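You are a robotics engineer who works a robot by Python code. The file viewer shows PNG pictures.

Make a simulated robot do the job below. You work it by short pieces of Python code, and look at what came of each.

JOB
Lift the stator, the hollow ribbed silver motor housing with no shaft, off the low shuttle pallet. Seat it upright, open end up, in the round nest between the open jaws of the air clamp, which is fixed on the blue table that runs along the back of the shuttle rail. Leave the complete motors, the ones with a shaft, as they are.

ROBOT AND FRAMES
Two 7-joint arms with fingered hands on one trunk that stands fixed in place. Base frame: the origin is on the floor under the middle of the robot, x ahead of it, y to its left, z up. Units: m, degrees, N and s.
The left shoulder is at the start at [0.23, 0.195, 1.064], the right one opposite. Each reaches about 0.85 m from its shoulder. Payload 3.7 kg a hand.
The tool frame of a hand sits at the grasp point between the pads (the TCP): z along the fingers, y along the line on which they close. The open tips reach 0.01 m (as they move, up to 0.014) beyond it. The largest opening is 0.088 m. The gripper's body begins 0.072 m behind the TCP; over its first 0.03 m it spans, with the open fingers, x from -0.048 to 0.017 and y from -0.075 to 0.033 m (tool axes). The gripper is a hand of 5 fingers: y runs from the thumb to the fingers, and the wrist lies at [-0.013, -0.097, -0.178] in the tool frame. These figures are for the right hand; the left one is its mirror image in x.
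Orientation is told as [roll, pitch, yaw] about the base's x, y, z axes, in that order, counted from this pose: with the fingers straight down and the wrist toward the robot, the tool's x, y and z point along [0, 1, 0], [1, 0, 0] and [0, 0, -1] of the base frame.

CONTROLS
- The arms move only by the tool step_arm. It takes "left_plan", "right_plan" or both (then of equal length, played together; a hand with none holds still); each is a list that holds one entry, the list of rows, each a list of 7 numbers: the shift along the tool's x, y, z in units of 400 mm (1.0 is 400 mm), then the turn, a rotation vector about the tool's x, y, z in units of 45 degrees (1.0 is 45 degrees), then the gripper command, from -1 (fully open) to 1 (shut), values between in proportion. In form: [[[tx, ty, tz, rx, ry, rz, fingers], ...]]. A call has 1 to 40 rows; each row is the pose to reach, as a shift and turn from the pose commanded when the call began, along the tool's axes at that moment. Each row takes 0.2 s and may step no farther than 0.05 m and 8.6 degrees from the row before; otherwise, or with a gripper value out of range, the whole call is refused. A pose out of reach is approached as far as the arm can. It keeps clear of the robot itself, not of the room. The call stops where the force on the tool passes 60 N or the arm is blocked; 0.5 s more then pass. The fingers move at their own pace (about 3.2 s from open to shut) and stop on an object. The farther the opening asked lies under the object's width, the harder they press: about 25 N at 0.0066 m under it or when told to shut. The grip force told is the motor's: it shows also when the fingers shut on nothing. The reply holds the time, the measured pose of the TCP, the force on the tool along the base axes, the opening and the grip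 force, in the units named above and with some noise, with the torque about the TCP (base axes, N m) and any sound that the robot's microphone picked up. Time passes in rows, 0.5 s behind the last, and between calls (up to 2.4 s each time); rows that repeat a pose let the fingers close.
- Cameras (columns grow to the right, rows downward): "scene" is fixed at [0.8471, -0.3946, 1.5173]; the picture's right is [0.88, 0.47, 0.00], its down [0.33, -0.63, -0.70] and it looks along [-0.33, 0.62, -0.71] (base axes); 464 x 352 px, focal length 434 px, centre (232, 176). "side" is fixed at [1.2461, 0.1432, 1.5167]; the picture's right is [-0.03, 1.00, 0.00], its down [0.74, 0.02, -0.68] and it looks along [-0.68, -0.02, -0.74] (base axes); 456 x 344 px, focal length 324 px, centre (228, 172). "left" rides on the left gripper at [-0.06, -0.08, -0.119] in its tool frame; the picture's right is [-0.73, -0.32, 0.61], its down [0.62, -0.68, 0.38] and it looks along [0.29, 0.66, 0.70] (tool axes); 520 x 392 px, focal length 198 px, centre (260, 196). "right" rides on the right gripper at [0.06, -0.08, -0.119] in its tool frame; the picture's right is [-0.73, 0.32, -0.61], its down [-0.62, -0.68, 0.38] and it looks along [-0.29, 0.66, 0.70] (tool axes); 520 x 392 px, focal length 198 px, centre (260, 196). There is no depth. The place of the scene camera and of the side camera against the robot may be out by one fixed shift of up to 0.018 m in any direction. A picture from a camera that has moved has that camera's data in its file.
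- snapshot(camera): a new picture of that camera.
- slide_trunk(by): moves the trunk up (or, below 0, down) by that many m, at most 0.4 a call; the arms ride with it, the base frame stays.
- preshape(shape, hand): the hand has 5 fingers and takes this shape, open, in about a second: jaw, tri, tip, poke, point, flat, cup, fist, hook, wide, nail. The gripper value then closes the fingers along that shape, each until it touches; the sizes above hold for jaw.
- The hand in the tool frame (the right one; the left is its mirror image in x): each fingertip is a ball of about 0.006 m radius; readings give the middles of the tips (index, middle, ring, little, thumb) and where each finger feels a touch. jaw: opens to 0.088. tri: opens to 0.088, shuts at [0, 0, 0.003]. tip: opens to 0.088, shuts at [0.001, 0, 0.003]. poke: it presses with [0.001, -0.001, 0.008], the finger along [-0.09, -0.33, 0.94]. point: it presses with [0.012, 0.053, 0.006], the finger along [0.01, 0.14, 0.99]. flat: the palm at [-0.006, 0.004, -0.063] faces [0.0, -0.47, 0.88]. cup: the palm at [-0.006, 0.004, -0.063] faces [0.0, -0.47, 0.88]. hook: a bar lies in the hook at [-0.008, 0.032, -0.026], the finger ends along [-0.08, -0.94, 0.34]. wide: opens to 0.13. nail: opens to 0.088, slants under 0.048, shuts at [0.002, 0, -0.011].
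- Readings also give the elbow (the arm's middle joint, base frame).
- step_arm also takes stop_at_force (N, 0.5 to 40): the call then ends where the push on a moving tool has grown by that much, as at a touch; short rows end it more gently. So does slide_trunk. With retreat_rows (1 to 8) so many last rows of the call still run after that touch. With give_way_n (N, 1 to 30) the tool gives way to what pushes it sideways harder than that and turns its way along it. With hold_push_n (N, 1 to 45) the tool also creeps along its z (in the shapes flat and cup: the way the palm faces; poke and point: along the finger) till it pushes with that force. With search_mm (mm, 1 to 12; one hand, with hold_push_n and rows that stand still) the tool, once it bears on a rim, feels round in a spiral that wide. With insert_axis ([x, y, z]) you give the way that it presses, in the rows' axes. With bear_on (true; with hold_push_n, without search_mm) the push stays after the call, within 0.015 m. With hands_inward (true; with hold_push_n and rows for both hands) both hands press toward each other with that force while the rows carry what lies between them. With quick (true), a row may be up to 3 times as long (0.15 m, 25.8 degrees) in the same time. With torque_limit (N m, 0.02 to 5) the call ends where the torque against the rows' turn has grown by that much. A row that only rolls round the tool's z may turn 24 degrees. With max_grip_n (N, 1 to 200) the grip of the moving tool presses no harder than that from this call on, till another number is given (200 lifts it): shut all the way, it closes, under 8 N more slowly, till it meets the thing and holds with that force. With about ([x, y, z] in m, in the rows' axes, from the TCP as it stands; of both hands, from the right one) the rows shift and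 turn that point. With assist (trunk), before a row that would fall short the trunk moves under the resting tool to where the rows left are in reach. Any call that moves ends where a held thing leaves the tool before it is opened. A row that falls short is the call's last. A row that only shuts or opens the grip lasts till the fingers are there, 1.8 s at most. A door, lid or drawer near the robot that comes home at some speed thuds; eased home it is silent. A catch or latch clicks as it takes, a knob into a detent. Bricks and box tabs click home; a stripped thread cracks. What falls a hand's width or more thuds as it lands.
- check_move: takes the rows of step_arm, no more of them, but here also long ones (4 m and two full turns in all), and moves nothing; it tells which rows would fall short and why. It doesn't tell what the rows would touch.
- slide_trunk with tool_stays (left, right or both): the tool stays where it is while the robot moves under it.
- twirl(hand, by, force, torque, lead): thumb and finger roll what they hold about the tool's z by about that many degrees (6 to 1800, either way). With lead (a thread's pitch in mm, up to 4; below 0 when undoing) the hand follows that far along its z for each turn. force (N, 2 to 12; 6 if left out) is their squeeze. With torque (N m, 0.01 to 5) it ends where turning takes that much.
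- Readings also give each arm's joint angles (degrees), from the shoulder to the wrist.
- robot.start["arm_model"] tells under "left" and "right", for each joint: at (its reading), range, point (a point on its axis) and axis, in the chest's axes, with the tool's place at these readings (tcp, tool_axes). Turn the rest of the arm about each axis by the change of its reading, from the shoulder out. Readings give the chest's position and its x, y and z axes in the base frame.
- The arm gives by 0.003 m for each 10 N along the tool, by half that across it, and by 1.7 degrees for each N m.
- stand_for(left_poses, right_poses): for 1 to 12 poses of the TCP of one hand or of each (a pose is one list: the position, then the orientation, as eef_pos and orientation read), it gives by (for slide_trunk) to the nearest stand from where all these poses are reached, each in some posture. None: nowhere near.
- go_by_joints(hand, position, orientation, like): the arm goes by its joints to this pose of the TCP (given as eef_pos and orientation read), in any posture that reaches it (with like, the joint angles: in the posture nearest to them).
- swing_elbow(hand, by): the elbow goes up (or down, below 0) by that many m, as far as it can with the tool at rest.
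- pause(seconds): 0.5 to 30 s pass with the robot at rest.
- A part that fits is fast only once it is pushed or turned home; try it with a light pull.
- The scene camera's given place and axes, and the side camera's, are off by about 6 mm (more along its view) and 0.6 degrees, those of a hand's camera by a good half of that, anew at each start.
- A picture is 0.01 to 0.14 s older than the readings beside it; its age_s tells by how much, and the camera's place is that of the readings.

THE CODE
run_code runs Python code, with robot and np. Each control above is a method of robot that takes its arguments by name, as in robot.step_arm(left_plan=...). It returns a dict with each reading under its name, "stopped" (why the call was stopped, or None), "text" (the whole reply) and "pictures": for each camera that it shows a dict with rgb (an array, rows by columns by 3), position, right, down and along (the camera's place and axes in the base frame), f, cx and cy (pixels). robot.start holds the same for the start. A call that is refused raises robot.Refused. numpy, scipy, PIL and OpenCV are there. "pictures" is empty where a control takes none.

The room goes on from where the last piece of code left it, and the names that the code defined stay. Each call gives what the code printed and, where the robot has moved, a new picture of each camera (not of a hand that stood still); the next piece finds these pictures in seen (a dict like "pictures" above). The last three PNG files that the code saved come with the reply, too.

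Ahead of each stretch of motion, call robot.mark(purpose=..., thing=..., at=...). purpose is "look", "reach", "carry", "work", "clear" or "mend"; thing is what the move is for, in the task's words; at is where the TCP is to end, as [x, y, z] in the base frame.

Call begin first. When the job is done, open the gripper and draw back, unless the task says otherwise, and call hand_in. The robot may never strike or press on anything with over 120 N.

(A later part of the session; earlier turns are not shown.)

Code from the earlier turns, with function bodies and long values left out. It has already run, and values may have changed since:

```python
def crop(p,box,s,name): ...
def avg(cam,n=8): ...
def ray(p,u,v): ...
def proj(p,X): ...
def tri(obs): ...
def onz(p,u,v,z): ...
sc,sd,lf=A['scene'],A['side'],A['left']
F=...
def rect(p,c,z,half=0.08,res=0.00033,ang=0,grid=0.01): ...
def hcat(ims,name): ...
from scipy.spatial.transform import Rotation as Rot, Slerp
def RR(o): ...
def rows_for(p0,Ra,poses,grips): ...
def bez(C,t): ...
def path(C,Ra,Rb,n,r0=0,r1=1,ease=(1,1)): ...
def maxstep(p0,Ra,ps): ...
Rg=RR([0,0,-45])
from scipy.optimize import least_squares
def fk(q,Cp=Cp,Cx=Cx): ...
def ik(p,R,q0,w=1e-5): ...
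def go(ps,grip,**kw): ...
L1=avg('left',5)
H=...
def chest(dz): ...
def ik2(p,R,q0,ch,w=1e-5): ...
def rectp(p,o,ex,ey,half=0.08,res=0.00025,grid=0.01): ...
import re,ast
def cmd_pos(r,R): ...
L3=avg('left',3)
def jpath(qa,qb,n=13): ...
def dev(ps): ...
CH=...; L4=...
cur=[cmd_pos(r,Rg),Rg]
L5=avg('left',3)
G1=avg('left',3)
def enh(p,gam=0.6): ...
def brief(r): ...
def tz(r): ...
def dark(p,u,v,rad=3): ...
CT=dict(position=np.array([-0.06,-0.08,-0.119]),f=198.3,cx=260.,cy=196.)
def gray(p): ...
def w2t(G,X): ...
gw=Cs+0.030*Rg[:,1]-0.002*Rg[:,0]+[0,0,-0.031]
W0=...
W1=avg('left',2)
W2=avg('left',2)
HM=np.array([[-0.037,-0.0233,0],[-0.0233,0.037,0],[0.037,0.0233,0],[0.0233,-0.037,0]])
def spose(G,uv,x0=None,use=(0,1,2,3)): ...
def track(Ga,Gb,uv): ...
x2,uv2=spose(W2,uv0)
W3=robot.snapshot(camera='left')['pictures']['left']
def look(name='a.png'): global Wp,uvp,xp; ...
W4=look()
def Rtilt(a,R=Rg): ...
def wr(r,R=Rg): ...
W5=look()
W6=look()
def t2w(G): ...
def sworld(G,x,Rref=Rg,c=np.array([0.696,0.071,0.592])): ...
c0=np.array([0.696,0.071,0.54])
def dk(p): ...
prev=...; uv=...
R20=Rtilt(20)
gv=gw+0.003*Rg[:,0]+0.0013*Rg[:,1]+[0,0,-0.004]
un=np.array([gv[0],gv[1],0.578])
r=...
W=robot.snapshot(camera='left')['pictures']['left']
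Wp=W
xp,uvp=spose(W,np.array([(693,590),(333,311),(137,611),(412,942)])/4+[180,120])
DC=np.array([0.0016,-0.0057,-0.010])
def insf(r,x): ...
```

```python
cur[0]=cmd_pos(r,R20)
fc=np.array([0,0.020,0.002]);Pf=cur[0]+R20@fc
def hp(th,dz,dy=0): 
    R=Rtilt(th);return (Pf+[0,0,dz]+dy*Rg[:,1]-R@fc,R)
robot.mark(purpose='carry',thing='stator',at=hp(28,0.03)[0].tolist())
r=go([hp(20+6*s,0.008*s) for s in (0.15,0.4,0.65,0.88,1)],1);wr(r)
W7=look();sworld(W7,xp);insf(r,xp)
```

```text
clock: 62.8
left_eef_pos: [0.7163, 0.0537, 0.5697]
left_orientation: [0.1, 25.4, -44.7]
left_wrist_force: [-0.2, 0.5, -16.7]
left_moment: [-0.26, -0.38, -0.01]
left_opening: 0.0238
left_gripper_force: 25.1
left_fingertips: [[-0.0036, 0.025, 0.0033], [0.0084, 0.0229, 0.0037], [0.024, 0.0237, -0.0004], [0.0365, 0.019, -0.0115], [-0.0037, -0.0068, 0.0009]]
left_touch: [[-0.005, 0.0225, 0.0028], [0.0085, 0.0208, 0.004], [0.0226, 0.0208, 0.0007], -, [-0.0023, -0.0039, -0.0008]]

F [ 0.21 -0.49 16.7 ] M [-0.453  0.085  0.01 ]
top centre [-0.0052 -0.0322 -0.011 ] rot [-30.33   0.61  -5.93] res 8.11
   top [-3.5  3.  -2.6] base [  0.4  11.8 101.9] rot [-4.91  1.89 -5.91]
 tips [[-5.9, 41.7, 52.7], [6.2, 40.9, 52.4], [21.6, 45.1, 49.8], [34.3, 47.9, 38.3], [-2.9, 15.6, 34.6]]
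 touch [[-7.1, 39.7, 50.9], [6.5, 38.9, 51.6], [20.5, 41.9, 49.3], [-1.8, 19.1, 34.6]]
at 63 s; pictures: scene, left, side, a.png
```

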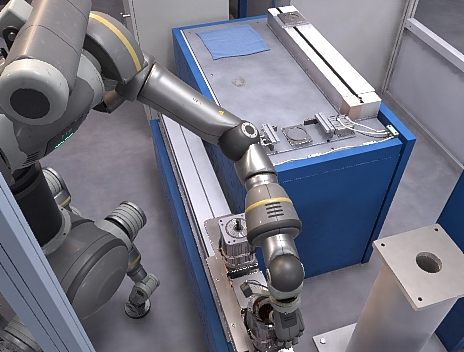

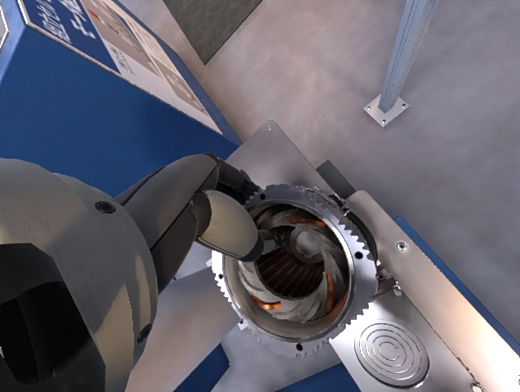

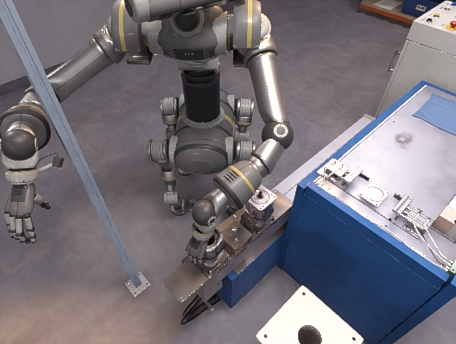

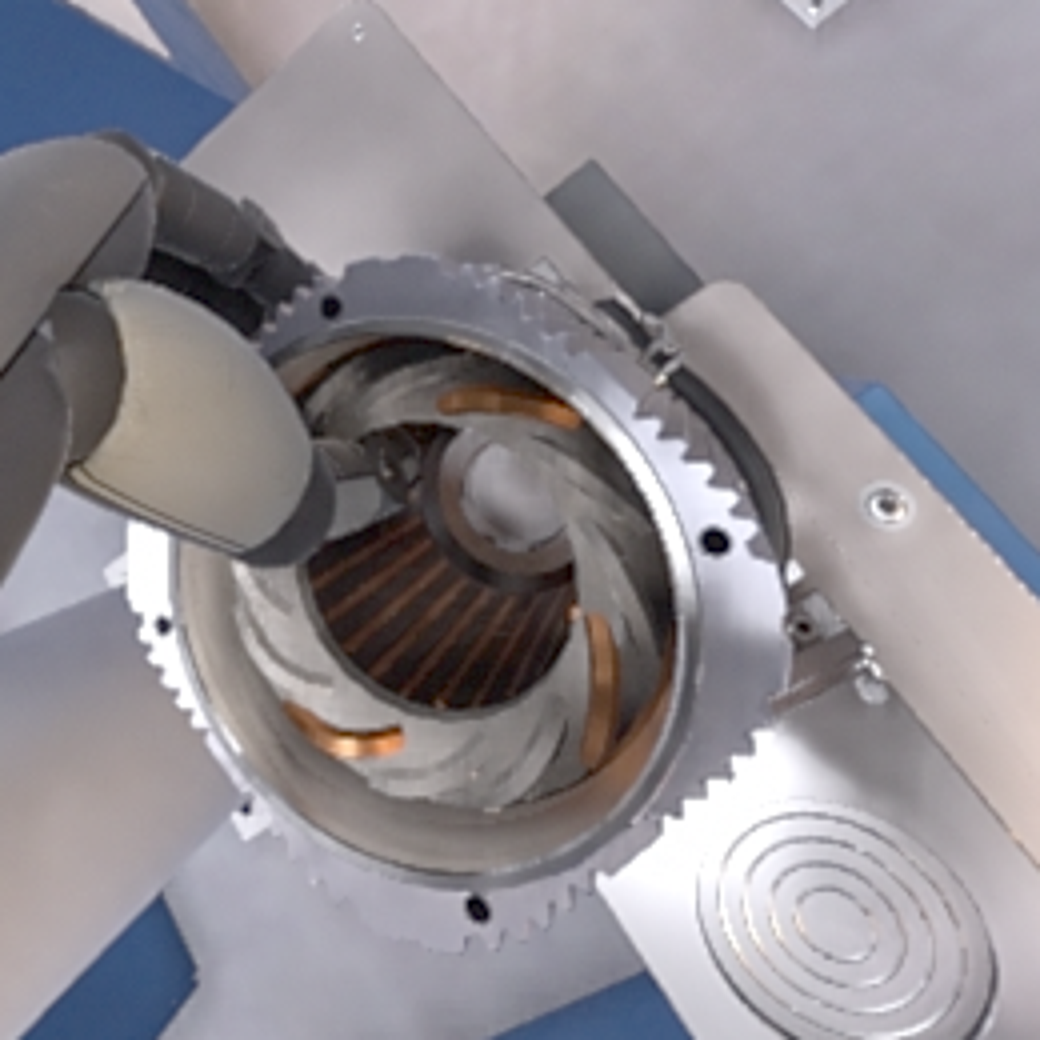

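```python
import itertools
from scipy import ndimage as ndi
def fitp(uv,x0):
    f=lambda v:(proj(CT,Rot.from_rotvec(v[3:]).apply(HM)+v[:3])-uv).ravel()
    s=least_squares(f,x0);return s.x,np.abs(s.fun).max()
def find(W,uvp,xp):
    im=gray(W).astype(float);C=[]
    for (u,v),sg in zip(uvp,(2.4,1.8,1.5,2.2)):
        L=ndi.gaussian_laplace(im,sg)*sg*sg
        xx,yy,xy=[ndi.gaussian_filter(im,sg,order=o) for o in ((0,2),(2,0),(1,1))]
        D=(xx*yy-xy*xy)*(L>0);m=(D==ndi.maximum_filter(D,5));i,j=np.nonzero(m)
        k=np.hypot(j+.5-u,i+.5-v)<22;i,j=i[k],j[k];o=np.argsort(-D[i,j])[:3]
        C.append([dark(W,j[a]+.5,i[a]+.5,int(round(sg*1.8))) for a in o])
    best=min(((fitp(np.array(c),xp),np.array(c),n) for n,c in enumerate(itertools.product(*C))),key=lambda t:t[0][1]+(0.25 if t[2] else 0))
    return best[0][0],best[1],best[0][1]
def look(name='a.png'):
    global Wp,uvp,xp
    W=robot.snapshot(camera='left')['pictures']['left'];crop(enh(W),(180,120,440,380),4,name)
    xp,uvp,e=find(W,uvp,xp);Wp=W
    print('top centre',xp[:3],'rot',np.degrees(xp[3:]).round(2),'res',round(e,2));return W
uvp=np.array([(715,541),(331,306),(163,625),(478,908)])/4+[180,120]
W7=look();sworld(W7,xp);insf(r,xp)
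r=go([hp(26,0.008+0.006*s) for s in (0.2,0.5,0.8,1,1,1)],1);wr(r)
W8=look();sworld(W8,xp);insf(r,xp)
```

```text
top centre [-0.0078 -0.0352 -0.0136] rot [-25.11  -2.33  -9.55] res 0.07
   top [-6.1  1.4 -6.3] base [-6.4  0.9 98.7] rot [  0.26  -0.17 -10.08]
 tips [[-5.5, 48.0, 52.4], [6.7, 47.9, 51.9], [21.6, 53.0, 48.4], [33.8, 55.6, 36.3], [-0.9, 20.6, 36.7]]
 touch [[-6.5, 45.7, 50.9], [7.1, 46.0, 51.2], [20.8, 49.7, 48.2], [-0.1, 24.1, 36.4]]
clock: 64.4
left_eef_pos: [0.7177, 0.0531, 0.5804]
left_orientation: [0.0, 25.6, -44.9]
left_wrist_force: [0.4, -0.4, -16.1]
left_mean force: [0.02, -0.05, -15.79]
left_moment: [-0.25, -0.34, 0.01]
left_opening: 0.0241
left_gripper_force: 25.2
left_fingertips: [[-0.0036, 0.025, 0.0033], [0.0092, 0.0244, 0.0036], [0.024, 0.0237, -0.0004], [0.0365, 0.019, -0.0115], [-0.0016, -0.0062, 0.0013]]
left_touch: [[-0.0043, 0.0223, 0.0018], [0.0084, 0.0208, 0.0033], [0.0221, 0.0208, 0.0009], -, [-0.0021, -0.0033, -0.0014]]

F [-0.02  0.05 15.79] M [-0.417  0.064 -0.01 ]
top centre [-0.0072 -0.0352 -0.0138] rot [-25.01  -2.6   -9.06] res 0.04
   top [ -5.7   3.  -19. ] base [-7.   1.6 86. ] rot [ 0.82 -0.65 -9.57]
 tips [[-5.4, 47.9, 52.5], [7.4, 49.4, 52.4], [21.7, 52.8, 48.4], [33.9, 55.3, 36.2], [0.9, 21.2, 37.5]]
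 touch [[-5.8, 46.0, 50.0], [7.1, 46.1, 50.6], [20.4, 49.4, 48.3], [-0.2, 24.8, 36.3]]
at 64 s; pictures: scene, left, side, a.png
```

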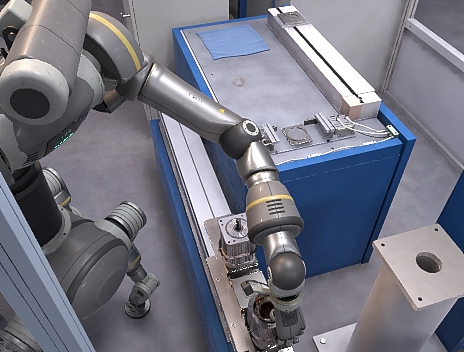

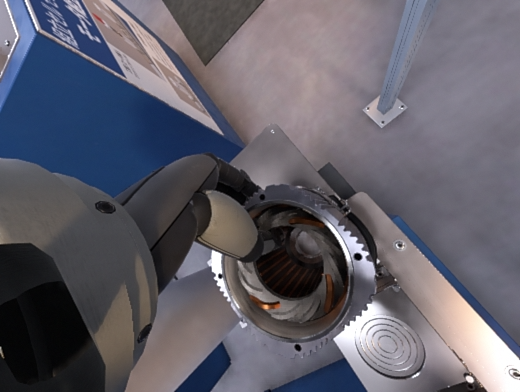

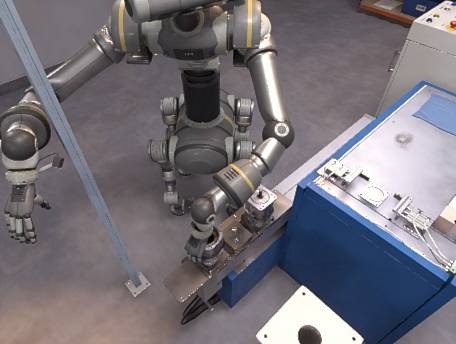

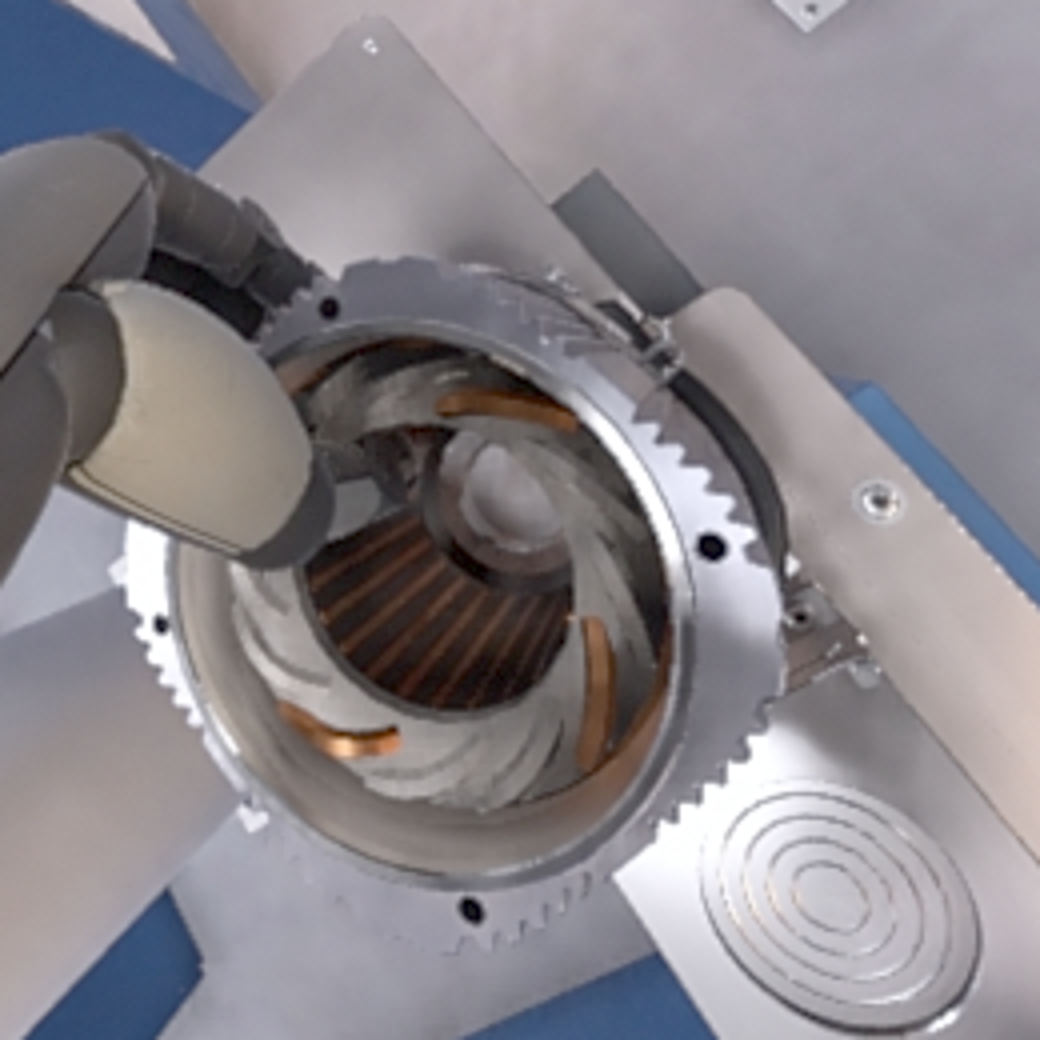

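```python
Rn=RR([0,0,45])
Rs_t=Rot.from_rotvec(xp[3:]).as_matrix();top_t=xp[:3]+DC
Rc=Rtilt(25.6,RR([0,0,35.5]))
Nc=np.array([0.535,0.622,0.655])
hov=Nc+[0,0,0.105+0.055]-Rc@top_t;print(hov,cur[0],cmd_pos(r,cur[1]))
C=[cur[0],cur[0]+[0,0,0.20],[0.70,0.22,0.83],[0.62,0.52,0.83],hov+[0,0,0.06],hov]
cp=path(C,cur[1],Rc,36,0.1,0.9)
print(maxstep(*cur,cp))
for p,R in cp[::3]: print(p,p+R@top_t-[0,0,0.11])
al=cp+[(hov-[0,0,0.03],Rc),(hov-[0,0,0.065],Rc)]
print(robot.check_move(left_plan=[rows_for(*cur,al,[1]*len(al))])['text'])
q=np.array(r['left_joint angles']);print(q,r['left_elbow'])
for i,(p,R) in enumerate(al):
    q,e=ik2(p,R,q,CH)
    if i%3==1: print(np.round(q),round(e,4),fk(q,*CH)[2][3])
```

```text
[0.5534 0.642  0.7758] [0.717  0.0519 0.5817] [0.7165 0.0522 0.5815]
(np.float64(0.02553685120001969), np.float64(3.414094111214337))
[0.717  0.0519 0.584 ] [0.6945 0.0666 0.5133]
[0.7168 0.0541 0.6159] [0.6943 0.0688 0.5453]
[0.7144 0.0718 0.6751] [0.6912 0.0854 0.6045]
[0.7066 0.1191 0.7329] [0.6813 0.1283 0.6622]
[0.6939 0.184  0.771 ] [0.6673 0.1886 0.7003]
[0.678  0.255  0.7946] [0.6509 0.2549 0.7239]
[0.6597 0.3279 0.8093] [0.6331 0.323  0.7386]
[0.6394 0.4013 0.818 ] [0.6141 0.3917 0.7472]
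[0.6171 0.4745 0.8217] [0.5939 0.4605 0.7509]
[0.5925 0.5469 0.82  ] [0.5721 0.529  0.7492]
[0.568  0.6101 0.8093] [0.5496 0.5901 0.7385]
[0.5541 0.6408 0.7845] [0.5356 0.6208 0.7137]
every row is in reach
left fingertips at the last pose, as now bent (base frame): [[0.573, 0.651, 0.698], [0.564, 0.661, 0.697], [0.557, 0.674, 0.701], [0.55, 0.684, 0.713], [0.549, 0.637, 0.713]]
[ 97.7  19.  -85.4  66.8  62.9 -61.9   6.1] [0.5122, 0.2743, 0.8857]
[ 99.  20. -85.  68.  63. -63.   7.] 0.0 [0.515  0.2776 0.8891]
[102.  23. -84.  75.  65. -68.   9.] 0.0 [0.519  0.2966 0.9077]
[106.  30. -81.  86.  67. -74.  17.] 0.0 [0.5158 0.3343 0.9355]
[109.  40. -78.  95.  69. -80.  25.] 0.0 [0.4948 0.3848 0.9608]
[110.  51. -75. 101.  72. -82.  30.] 0.0 [0.4586 0.4332 0.9809]
[110.  61. -73. 104.  74. -82.  33.] 0.0 [0.4133 0.4725 0.9986]
[109.  71. -71. 104.  77. -81.  34.] 0.0 [0.3656 0.5002 1.0154]
[108.  80. -71. 101.  80. -79.  34.] 0.0 [0.322  0.5167 1.0306]
[107.  86. -71.  95.  82. -77.  32.] 0.0 [0.2874 0.5245 1.0431]
[106.  90. -72.  87.  85. -74.  30.] 0.0 [0.265  0.5274 1.0511]
[104.  92. -74.  78.  88. -70.  23.] 0.0 [0.258  0.5279 1.0525]
[102.  91. -76.  74.  91. -66.  19.] 0.0 [0.2609 0.5277 1.0488]
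[ 97.  87. -81.  69.  93. -56.  18.] 0.0 [0.2794 0.5251 1.0311]
at 64 s; pictures: scene, side
```

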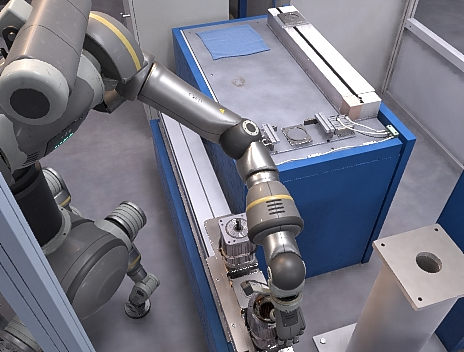

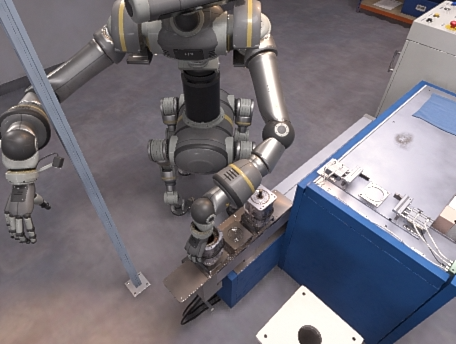

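```python
robot.mark(purpose='carry',thing='stator',at=(hov-[0,0,0.055]).tolist())
r=go(cp,1);wr(r,Rn);print(r['left_joint angles'])
N1=look();sworld(N1,xp,Rn,np.array([0.5377,0.6229,0.649]));insf(r,xp)
N1=avg('left',4);sN1=avg('side',4);cN1=avg('scene',4)
crop(sN1,(320,130,440,240),9,'b.png');crop(cN1,(245,60,355,165),9,'c.png');crop(N1,(120,92,520,392),3.5,'a.png')
```

```text
clock: 72.3
left_eef_pos: [0.5541, 0.6452, 0.7741]
left_orientation: [0.4, 25.4, 35.5]
left_wrist_force: [0.0, 0.4, -16.5]
left_moment: [0.32, -0.33, -0.01]
left_opening: 0.0241
left_gripper_force: 25.4
left_fingertips: [[-0.0049, 0.0242, 0.0032], [0.0092, 0.0244, 0.0036], [0.0224, 0.0254, 0.0004], [0.0365, 0.019, -0.0115], [-0.0007, -0.0065, 0.0012]]
left_touch: [[-0.0052, 0.0228, 0.0016], [0.0076, 0.0207, 0.005], [0.0201, 0.0222, -0.001], -, [-0.0006, -0.0039, -0.0016]]

F [ 0.28  0.28 16.5 ] M [-0.46  -0.007  0.01 ]
[97.4, 90.6, -72.5, 73.6, 90.2, -65.2, 19.3]
top centre [-0.0056 -0.0354 -0.0137] rot [-25.19  -2.04  -6.91] res 0.09
   top [   1.6    0.8 -155.2] base [  1.1   0.3 -50.2] rot [ 0.3  -0.29  2.46]
 tips [[-6.4, 47.2, 52.2], [7.6, 48.9, 52.5], [20.4, 52.8, 49.9], [34.4, 53.9, 36.3], [1.0, 21.0, 37.2]]
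 touch [[-6.6, 46.6, 50.1], [6.5, 44.8, 52.2], [18.4, 50.3, 47.3], [0.6, 24.5, 35.8]]
at 72 s; pictures: scene, left, side, b.png, c.png, a.png
```

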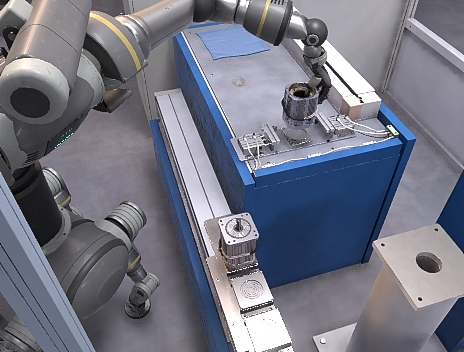

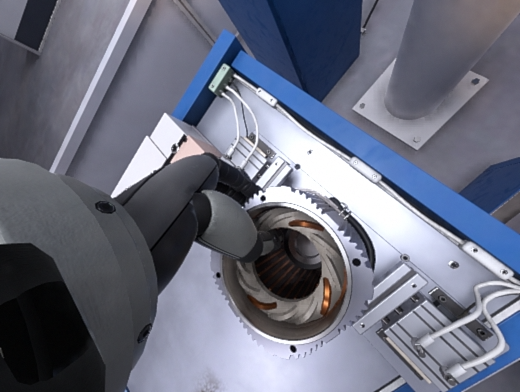

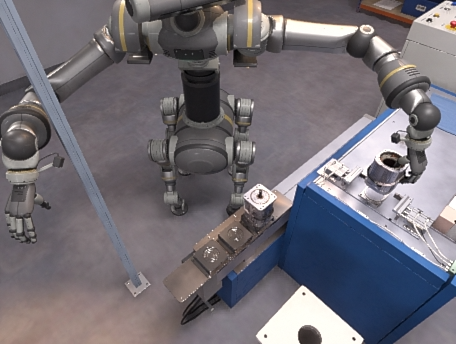

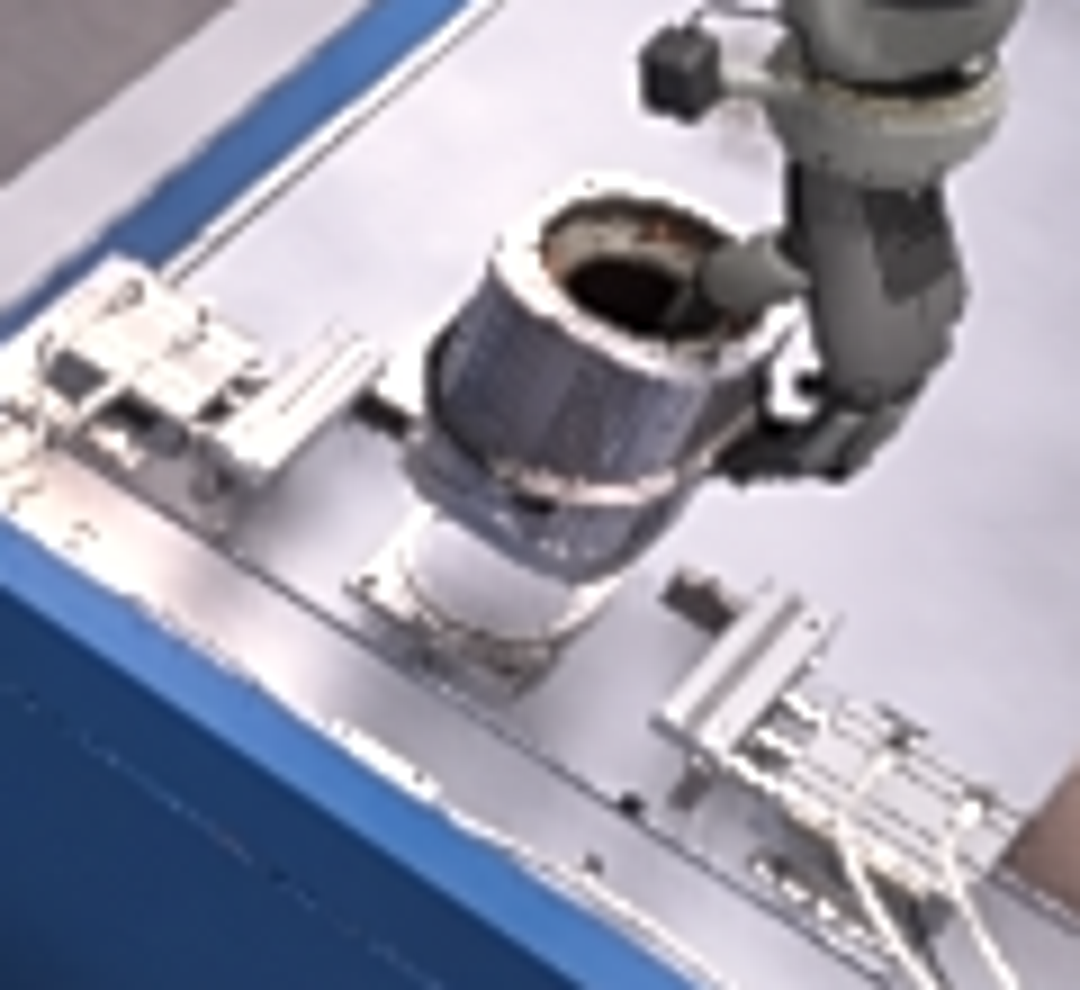

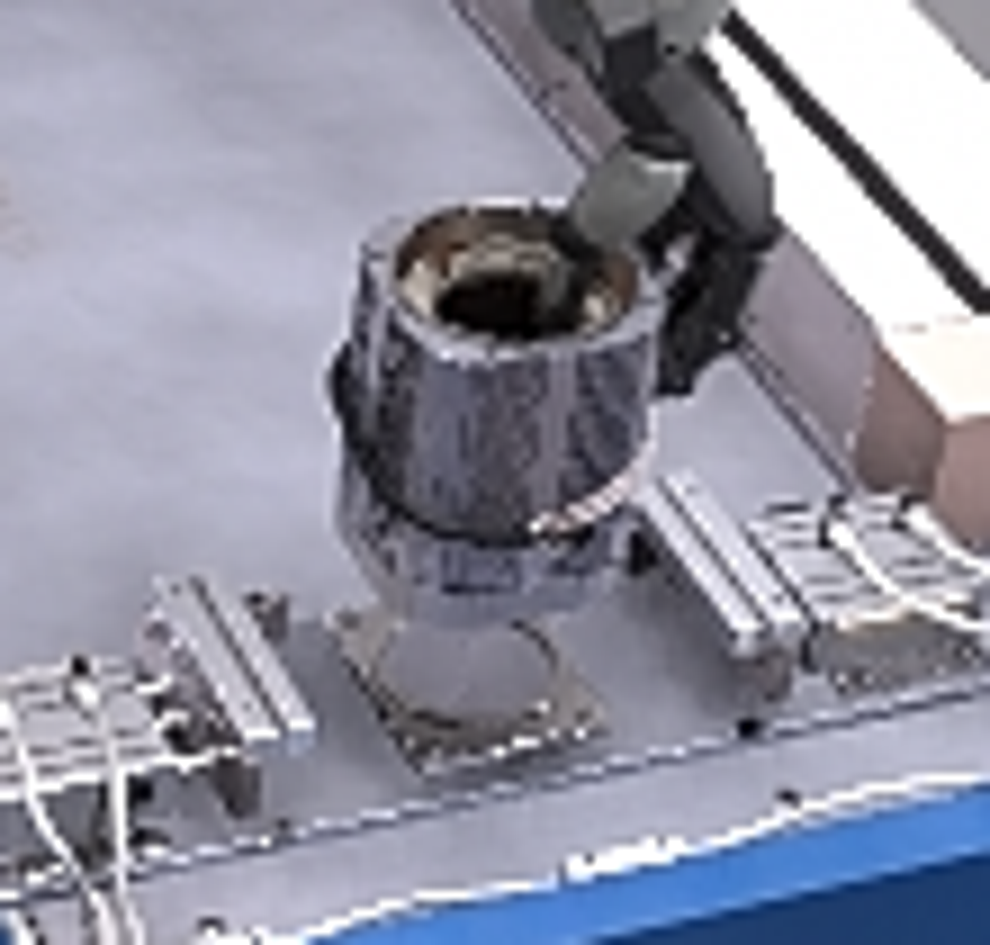

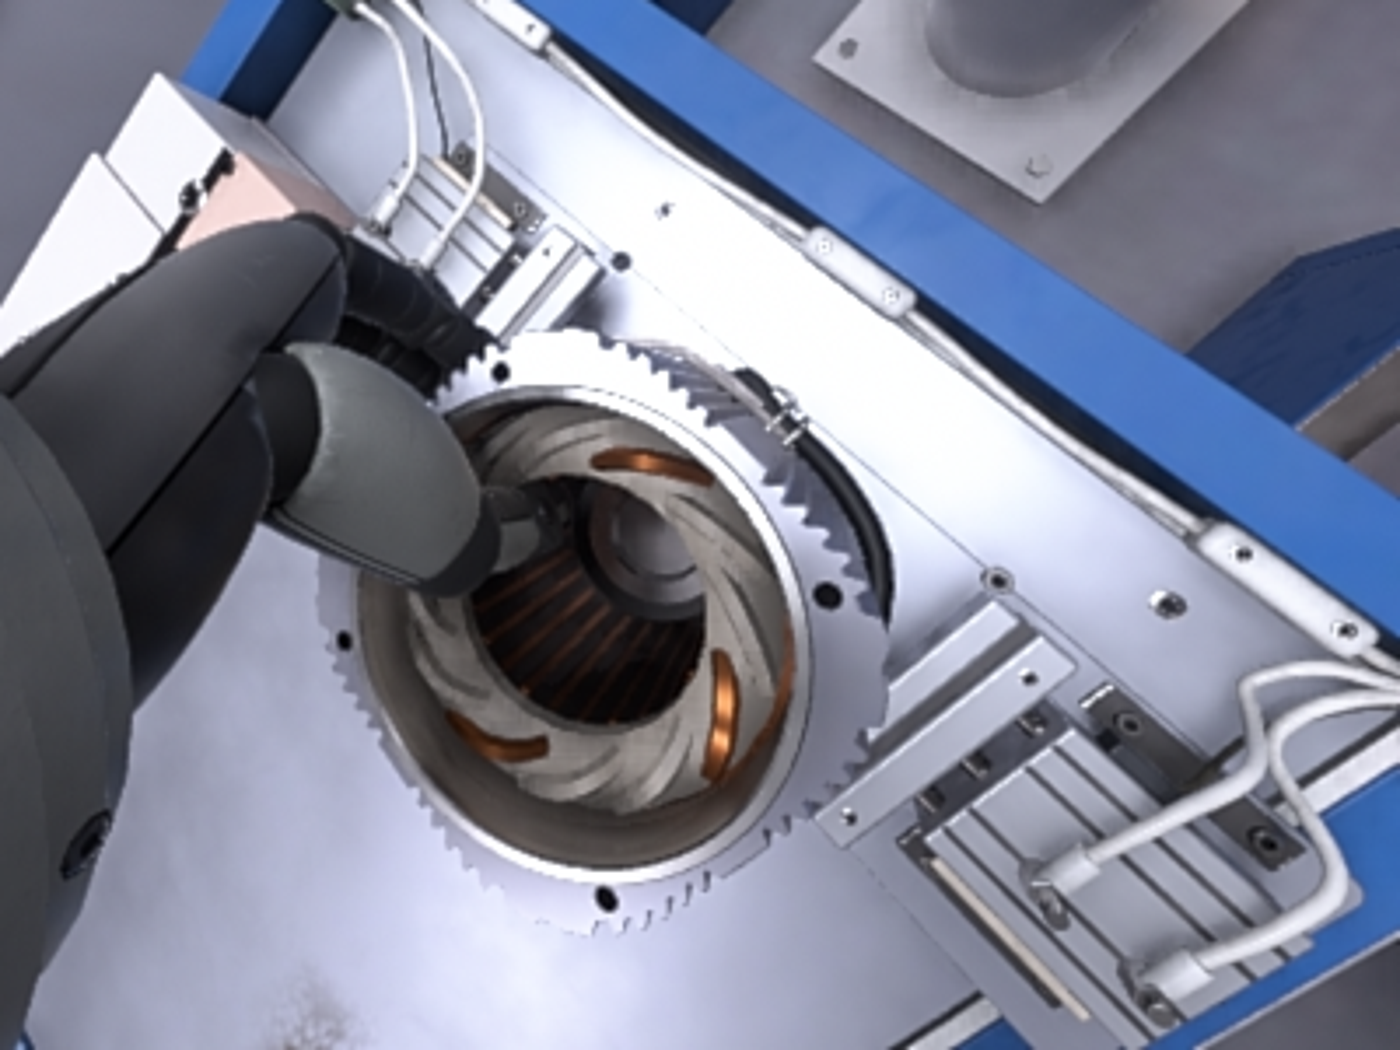

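```python
n_=lambda a,b:(120+a/3.5,92+b/3.5);l_=lambda a,b:(230+a/8,170+b/8);c_=lambda a,b:(255+a/13,105+b/13);d_=lambda a,b:(335+a/13,160+b/13)
FE={'bfar':dict(N=n_(621,261),l=l_(248,273),c=c_(949,466),d=d_(715,772)),
'tfar':dict(N=n_(666,210),l=l_(282,216),c=c_(1010,566),d=d_(662,857)),
'tnear':dict(N=n_(1167,604),l=l_(806,246),c=(220+290/6,90+438/6)),
'bnear':dict(N=n_(997,580),c=c_(280,606)),
'j1':dict(N=n_(1029,677),l=l_(613,310),c=c_(228,438)),
'j2':dict(N=n_(849,818),l=l_(566,530),c=c_(126,266)),
'j3':dict(N=n_(548,252),c=c_(985,289)),
'j4':dict(c=c_(866,122),d=d_(980,511)),
'k1':dict(N=n_(824,246),l=l_(399,149)),'k2':dict(N=n_(891,296),l=l_(463,150)),
'k3':dict(N=n_(1243,553),l=l_(786,156)),'k4':dict(N=n_(1346,629),l=l_(886,159)),
'n1':dict(l=l_(343,296),c=c_(712,447),d=d_(542,583)),
'n2':dict(l=l_(281,503),c=c_(594,262),d=d_(688,428)),
'n3':dict(l=l_(481,314),d=d_(336,447)),
'n4':dict(c=c_(372,311),d=d_(487,303),l=l_(418,526)),
}
CAM=dict(N=N1,l=lf,c=sc,d=sd)
for k,o in FE.items():
    X,e=tri([(CAM[c],*uv) for c,uv in o.items()]);print(k,(Rn.T@(X-[0.5377,0.6229,0.649])*1000).round(1),e)
hcat([rect(p,(0.5377,0.6229),0.643,0.15,0.0004,45) for p in (N1,lf)],'a.png')
hcat([rect(p,(0.5377,0.6229),0.649,0.06,0.00024,45) for p in (cN1,sN1,lf)],'b.png')
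hcat([rect(p,(0.5377,0.6229),0.649+0.155,0.06,0.00024,45) for p in (cN1,sN1,N1)],'c.png')
```

```text
bfar [-48.6  86.2  11.5] [[-0.4, 0.6], [-0.1, 0.5], [1.2, -0.5], [-1.4, -0.1]]
tfar [-75.9  88.7  20.4] [[-0.5, 0.6], [-0.7, 0.4], [0.7, -0.5], [-1.8, 0.3]]
tnear [ -77.5 -122.5   22.9] [[1.1, 0.3], [0.5, 0.4], [0.6, -0.1]]
bnear [-48.1 -86.1  13.9] [[0.4, 1.4], [0.5, 0.2]]
j1 [-35.1 -95.5 -30.6] [[1.1, 1.3], [0.9, 0.4], [1.0, -0.2]]
j2 [ 30.  -96.2 -30.3] [[2.3, 1.4], [0.4, 1.0], [1.0, -0.1]]
j3 [-34.9  94.2 -29.1] [[1.3, 1.8], [0.9, -0.3]]
j4 [ 46.2  99.7 -19.4] [[-0.2, -0.7], [-0.4, 0.6]]
k1 [-100.8   30.     8.6] [[0.6, -0.4], [-0.1, 0.3]]
k2 [-100.5    1.4    7.8] [[0.7, -0.4], [-0.1, 0.3]]
k3 [-100.2 -116.6    6.2] [[0.7, -0.2], [-0.1, 0.2]]
k4 [-100.7 -145.5    8.5] [[1.1, -0.3], [-0.1, 0.3]]
n1 [-38.3  27.9  -1.1] [[-0.2, 0.9], [1.2, -0.6], [-1.6, -0.1]]
n2 [35.9 29.2 -0.4] [[-0.1, 0.8], [1.0, -0.8], [-1.4, 0.2]]
n3 [-37.8 -29.3  -3.5] [[-0.8, 0.3], [-0.7, 0.1]]
n4 [ 34.  -29.3  -2.1] [[1.2, -1.2], [-1.5, 0.4], [0.3, 0.9]]
at 72 s; pictures: a.png, b.png, c.png
```

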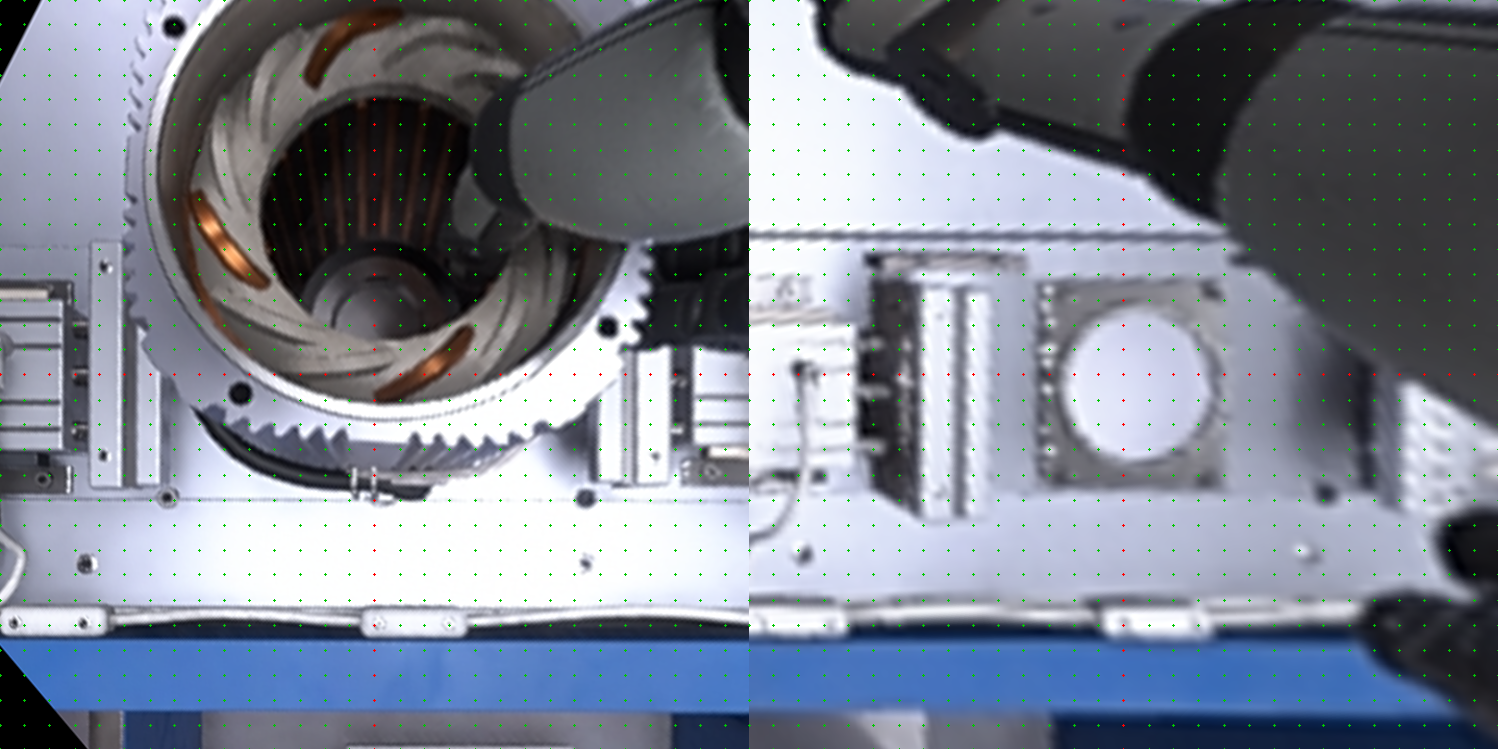

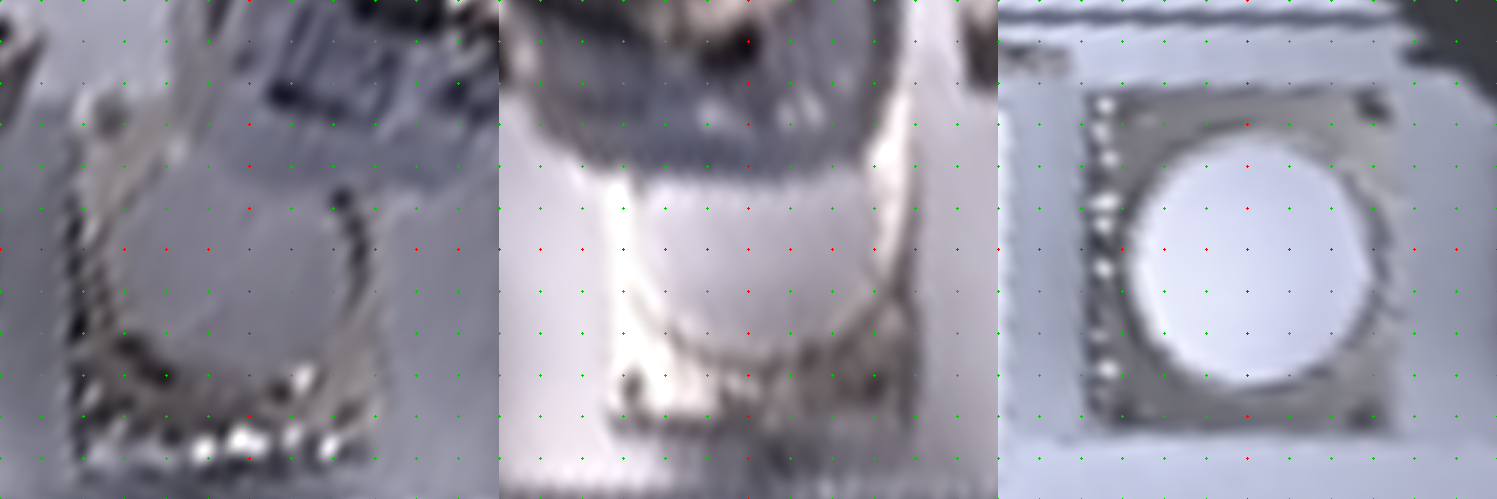

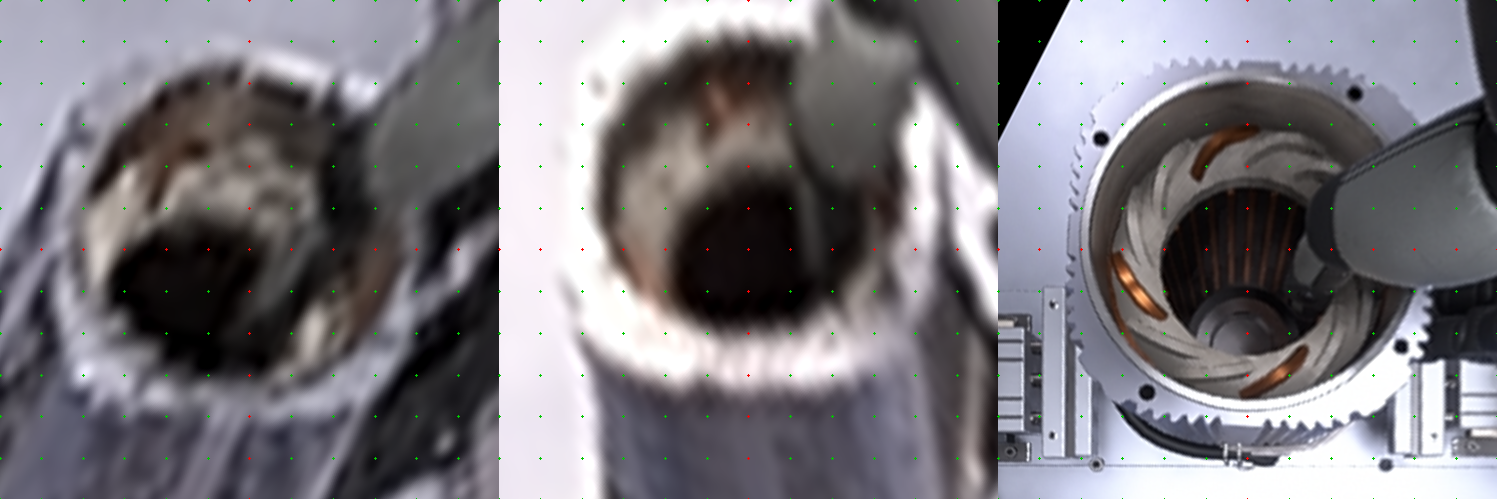

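```python
FE2={k:dict(v) for k,v in FE.items()}
for k in ('m1','m2','m3','m4','nest'): FE2[k]=dict(zip('cdl',F[k]))
FE2['h1']=dict(A=H['h1'][0][1:],c=H['h1'][1][1:]);FE2['h2']=dict(A=H['h2'][0][1:],c=H['h2'][1][1:]);FE2['h3']=dict(A=H['h3'][0][1:],c=H['h3'][1][1:])
FE2['ps']=dict(A=(240+903/5,170+542/5),l=(380+481/6,20+497/6),c=(190+260/6,190+805/6))
CAM.update(A=L1,B=L5,C=L3,D=L4,E=W0,G=W8,H=G1)
for c in 'BCEGH':
    u,v=proj(CAM[c],[0.608,0.058,0.4555]);FE2['ps'][c]=dark(CAM[c],u,v,3)
FE2['ps']['G']=dark(W8,180+879/4,120+500/4,3)
for i,k in enumerate(('h1','h2','h3')):
    for c in 'BC':
        if c=='C' and k=='h3': continue
        FE2[k][c]=dark(CAM[c],*proj(CAM[c],np.array([0.696,0.071,0.592])+Rg@HM[i]),2)
for k in ('m1','m2','m3','m4'):
    X=tri([(CAM[c],*uv) for c,uv in FE2[k].items()])[0];FE2[k]['D']=dark(L4,*proj(L4,X),3)
names=list(FE2);hc=[c for c in CAM if c not in 'cd']
X0=np.array([tri([(CAM[c],*uv) for c,uv in FE2[k].items()])[0] for k in names])
def camadj(c,v):
    p=CAM[c];M=np.array([p['right'],p['down'],p['along']])
    e=v[0:6] if c in hc else (v[6:12] if c=='c' else v[12:18])
    pos=np.array(p['position'])+e[:3]@M+(v[21+3*hc.index(c):24+3*hc.index(c)] if c in hc else v[18:21])
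    M=Rot.from_rotvec(e[3:]).as_matrix()@M
    return dict(position=pos,right=M[0],down=M[1],along=M[2],f=p['f'],cx=p['cx'],cy=p['cy'],rgb=p['rgb'])
nv=21+3*len(hc)
sig=np.r_[[.003,.003,.008],[.006]*3,[.005,.005,.012],[.01]*3,[.005,.005,.012],[.01]*3,[.01]*3,[.0007]*(3*len(hc))]
def res(v):
    cs={c:camadj(c,v) for c in CAM};X=v[nv:].reshape(-1,3)
    o=[(proj(cs[c],X[i])-uv)/0.3 for i,k in enumerate(names) for c,uv in FE2[k].items()]
    return np.r_[np.concatenate(o),v[:nv]/sig,(X[names.index('h1')][2]-0.601)/0.002]
s=least_squares(res,np.r_[np.zeros(nv),X0.ravel()],loss='soft_l1',x_scale=0.003)
v=s.x;print(np.sqrt(np.mean(s.fun**2)),np.abs(s.fun).max(),v[:21])
X=dict(zip(names,v[nv:].reshape(-1,3)))
nc=np.mean([X[k] for k in ('n1','n2','n3','n4')],0);print('nest',nc,X['nest'])
for k in names: print(k,(Rn.T@(X[k]-nc)*1000).round(1))
Nadj=camadj('N',v);T,Rs=sworld(Nadj,xp,Rn,nc)
ca,da=camadj('c',v),camadj('d',v)
hcat([rect(dict(p,rgb=q['rgb']),nc,T[2],0.06,0.00024,45) for p,q in ((ca,cN1),(da,sN1),(Nadj,N1))],'c.png')
hcat([rect(p,nc,nc[2],0.06,0.00024,45) for p in (ca,da,camadj('l',v))],'b.png')
print(tri([(ca,190+370/6,190+598/6),(da,180+502/9,175+535/9),(camadj('E',v),330+595/9,290+588/9),(camadj('D',v),310+868/15,160+735/15)]))
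```

```text
0.49261288039265216 1.972509116020622 [-0.0059  0.0029 -0.0062 -0.0022 -0.0011  0.0056  0.0004 -0.0014 -0.0038 -0.0043 -0.0022 -0.0099 -0.0001  0.0004  0.0112  0.0008 -0.0022  0.0013
 -0.0022  0.0024  0.0003]
nest [0.5383 0.6242 0.6549] [0.5376 0.626  0.6533]
bfar [-46.6  86.3  12.8]
tfar [-74.3  88.8  21.5]
tnear [ -75.  -122.6   20.9]
bnear [-46.8 -85.3   9.9]
j1 [-32.9 -95.3 -32.5]
j2 [ 32.9 -95.6 -31.9]
j3 [-32.2  97.1 -27.8]
j4 [ 34.3  96.9 -29. ]
k1 [-97.7  29.5   8.3]
k2 [-97.4   0.8   7.3]
k3 [ -97.7 -117.7    5.3]
k4 [ -98.1 -146.6    7.7]
n1 [-37.   28.3  -0.2]
n2 [37.6 29.8  1.1]
n3 [-36.2 -29.8  -0.1]
n4 [ 35.7 -28.4  -0.7]
m1 [-227.2 -313.9   42.2]
m2 [-226.9 -240.8   41.8]
m3 [-300.2 -240.6   41.3]
m4 [-300.2 -313.9   41.6]
nest [1.8 0.7 1.6]
h1 [-475.2 -313.9   54.3]
h2 [-535.3 -299.7   54.9]
h3 [-521.8 -239.5   56.3]
ps [-446.1 -349.2  187.8]
   top [   4.9   -0.9 -156.8] base [  3.9  -1.2 -51.8] rot [ 0.19 -0.53  2.22]
(array([0.6114, 0.1588, 0.4929]), [[0.0, -0.1], [-0.3, 0.2], [0.4, 1.0], [0.1, 0.0]])
at 72 s; pictures: c.png, b.png
```

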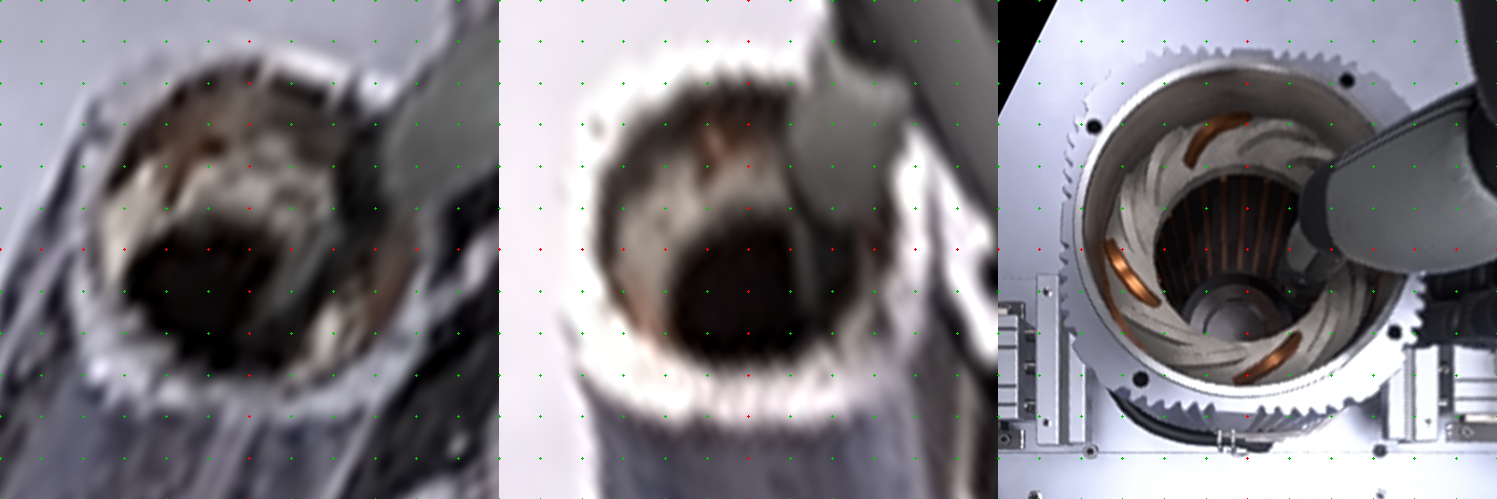

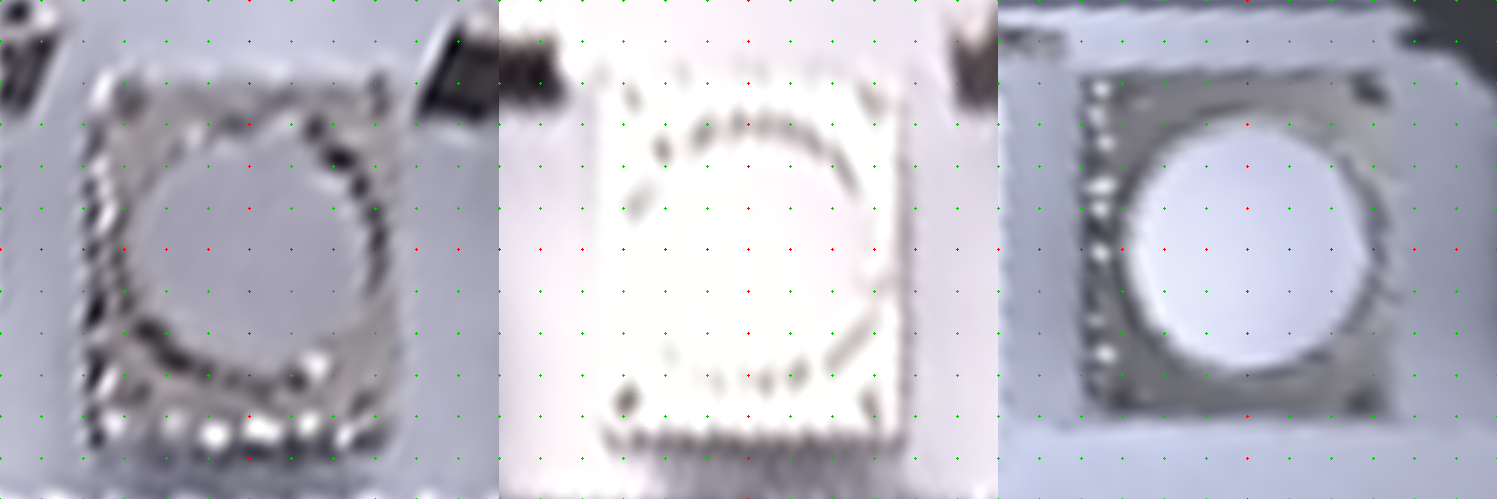

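```python
def measure(name='a.png'):
    W=look(name);CAM['N']=W;p=camadj('N',v)
    ks=[];uv=[]
    for k,rad in (('bfar',3),('bnear',2),('j1',2),('j2',2),('tnear',3),('k3',2),('k4',2)):
        u=proj(p,XR[k])
        if 8<u[0]<512 and 8<u[1]<384:
            d=np.array(dark(W,*dark(W,*u,4),rad));ks.append(k);uv.append(d)
    Xs=np.array([XR[k] for k in ks]);uv=np.array(uv)
    f=lambda t:np.r_[(proj(dict(p,position=p['position']+t),Xs)-uv).ravel()/0.3,t/0.002]
    s=least_squares(f,np.zeros(3),loss='cauchy',x_scale=0.001);print(ks,s.x*1000,(s.fun[:-3]*0.3).round(1))
    p=dict(p,position=p['position']+s.x);T,Rs=sworld(p,xp,Rn,nc);return p,T,Rs
# reference points re-anchored on their dark centres in the first picture above the nest
XR={k:onz(Nadj,*dark(N1,*dark(N1,*FE[k]['N'],4),rad),X[k][2]) for k,rad in (('bfar',3),('bnear',2),('j1',2),('j2',2),('tnear',3),('k3',2),('k4',2))}
B=T+Rs[:,2]*0.105
dR=Rn@Rs.T
goal=nc+Rn@[0.0003,0.0004,0]
pm=np.array(r['left_eef_pos'])
d=np.r_[(goal-B)[:2],-0.040]+(dR@(pm-B)-(pm-B));print(d)
tgt=cur[0]+d;Rd=dR@cur[1]
robot.mark(purpose='carry',thing='stator',at=(tgt-[0,0,0.01]).tolist())
r=go(path([cur[0],tgt],cur[1],Rd,7),1);wr(r,Rn)
p2,T,Rs=measure()
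crop(avg('side',3),(320,130,440,240),9,'b.png');crop(avg('scene',3),(245,60,355,165),9,'c.png');crop(p2,(120,92,520,392),3,'a.png')
```

```text
[ 0.0032 -0.0013 -0.0399]
clock: 74.7
left_eef_pos: [0.558, 0.6417, 0.7378]
left_orientation: [0.8, 25.5, 37.7]
left_wrist_force: [-0.7, 0.1, -15.4]
left_moment: [0.33, -0.3, 0.03]
left_opening: 0.0242
left_gripper_force: 25.1
left_fingertips: [[-0.0049, 0.0242, 0.0032], [0.0092, 0.0244, 0.0036], [0.0227, 0.0253, 0.0001], [0.0365, 0.019, -0.0115], [-0.0007, -0.0065, 0.0012]]
left_touch: [[-0.0049, 0.0225, 0.0018], [0.0081, 0.0213, 0.0037], [0.0227, 0.0217, 0.0008], -, [-0.0003, -0.004, -0.0019]]

F [ 0.57 -0.42 15.4 ] M [-0.445  0.021 -0.03 ]
top centre [-0.006  -0.0355 -0.0138] rot [-25.55  -2.27  -7.27] res 0.11
['bfar', 'bnear', 'j1', 'j2', 'tnear', 'k3'] [ 1.4609 -1.1589  0.817 ] [-0.2  0.   0.1 -0.1  0.1  0.3  0.1  0.1 -0.1 -0.1 -0.9 -1.1]
   top [  -1.1   -1.8 -118.7] base [ -1.8  -1.3 -13.7] rot [-0.27 -0.35 -0.11]
at 75 s; pictures: scene, left, side, b.png, c.png, a.png
```

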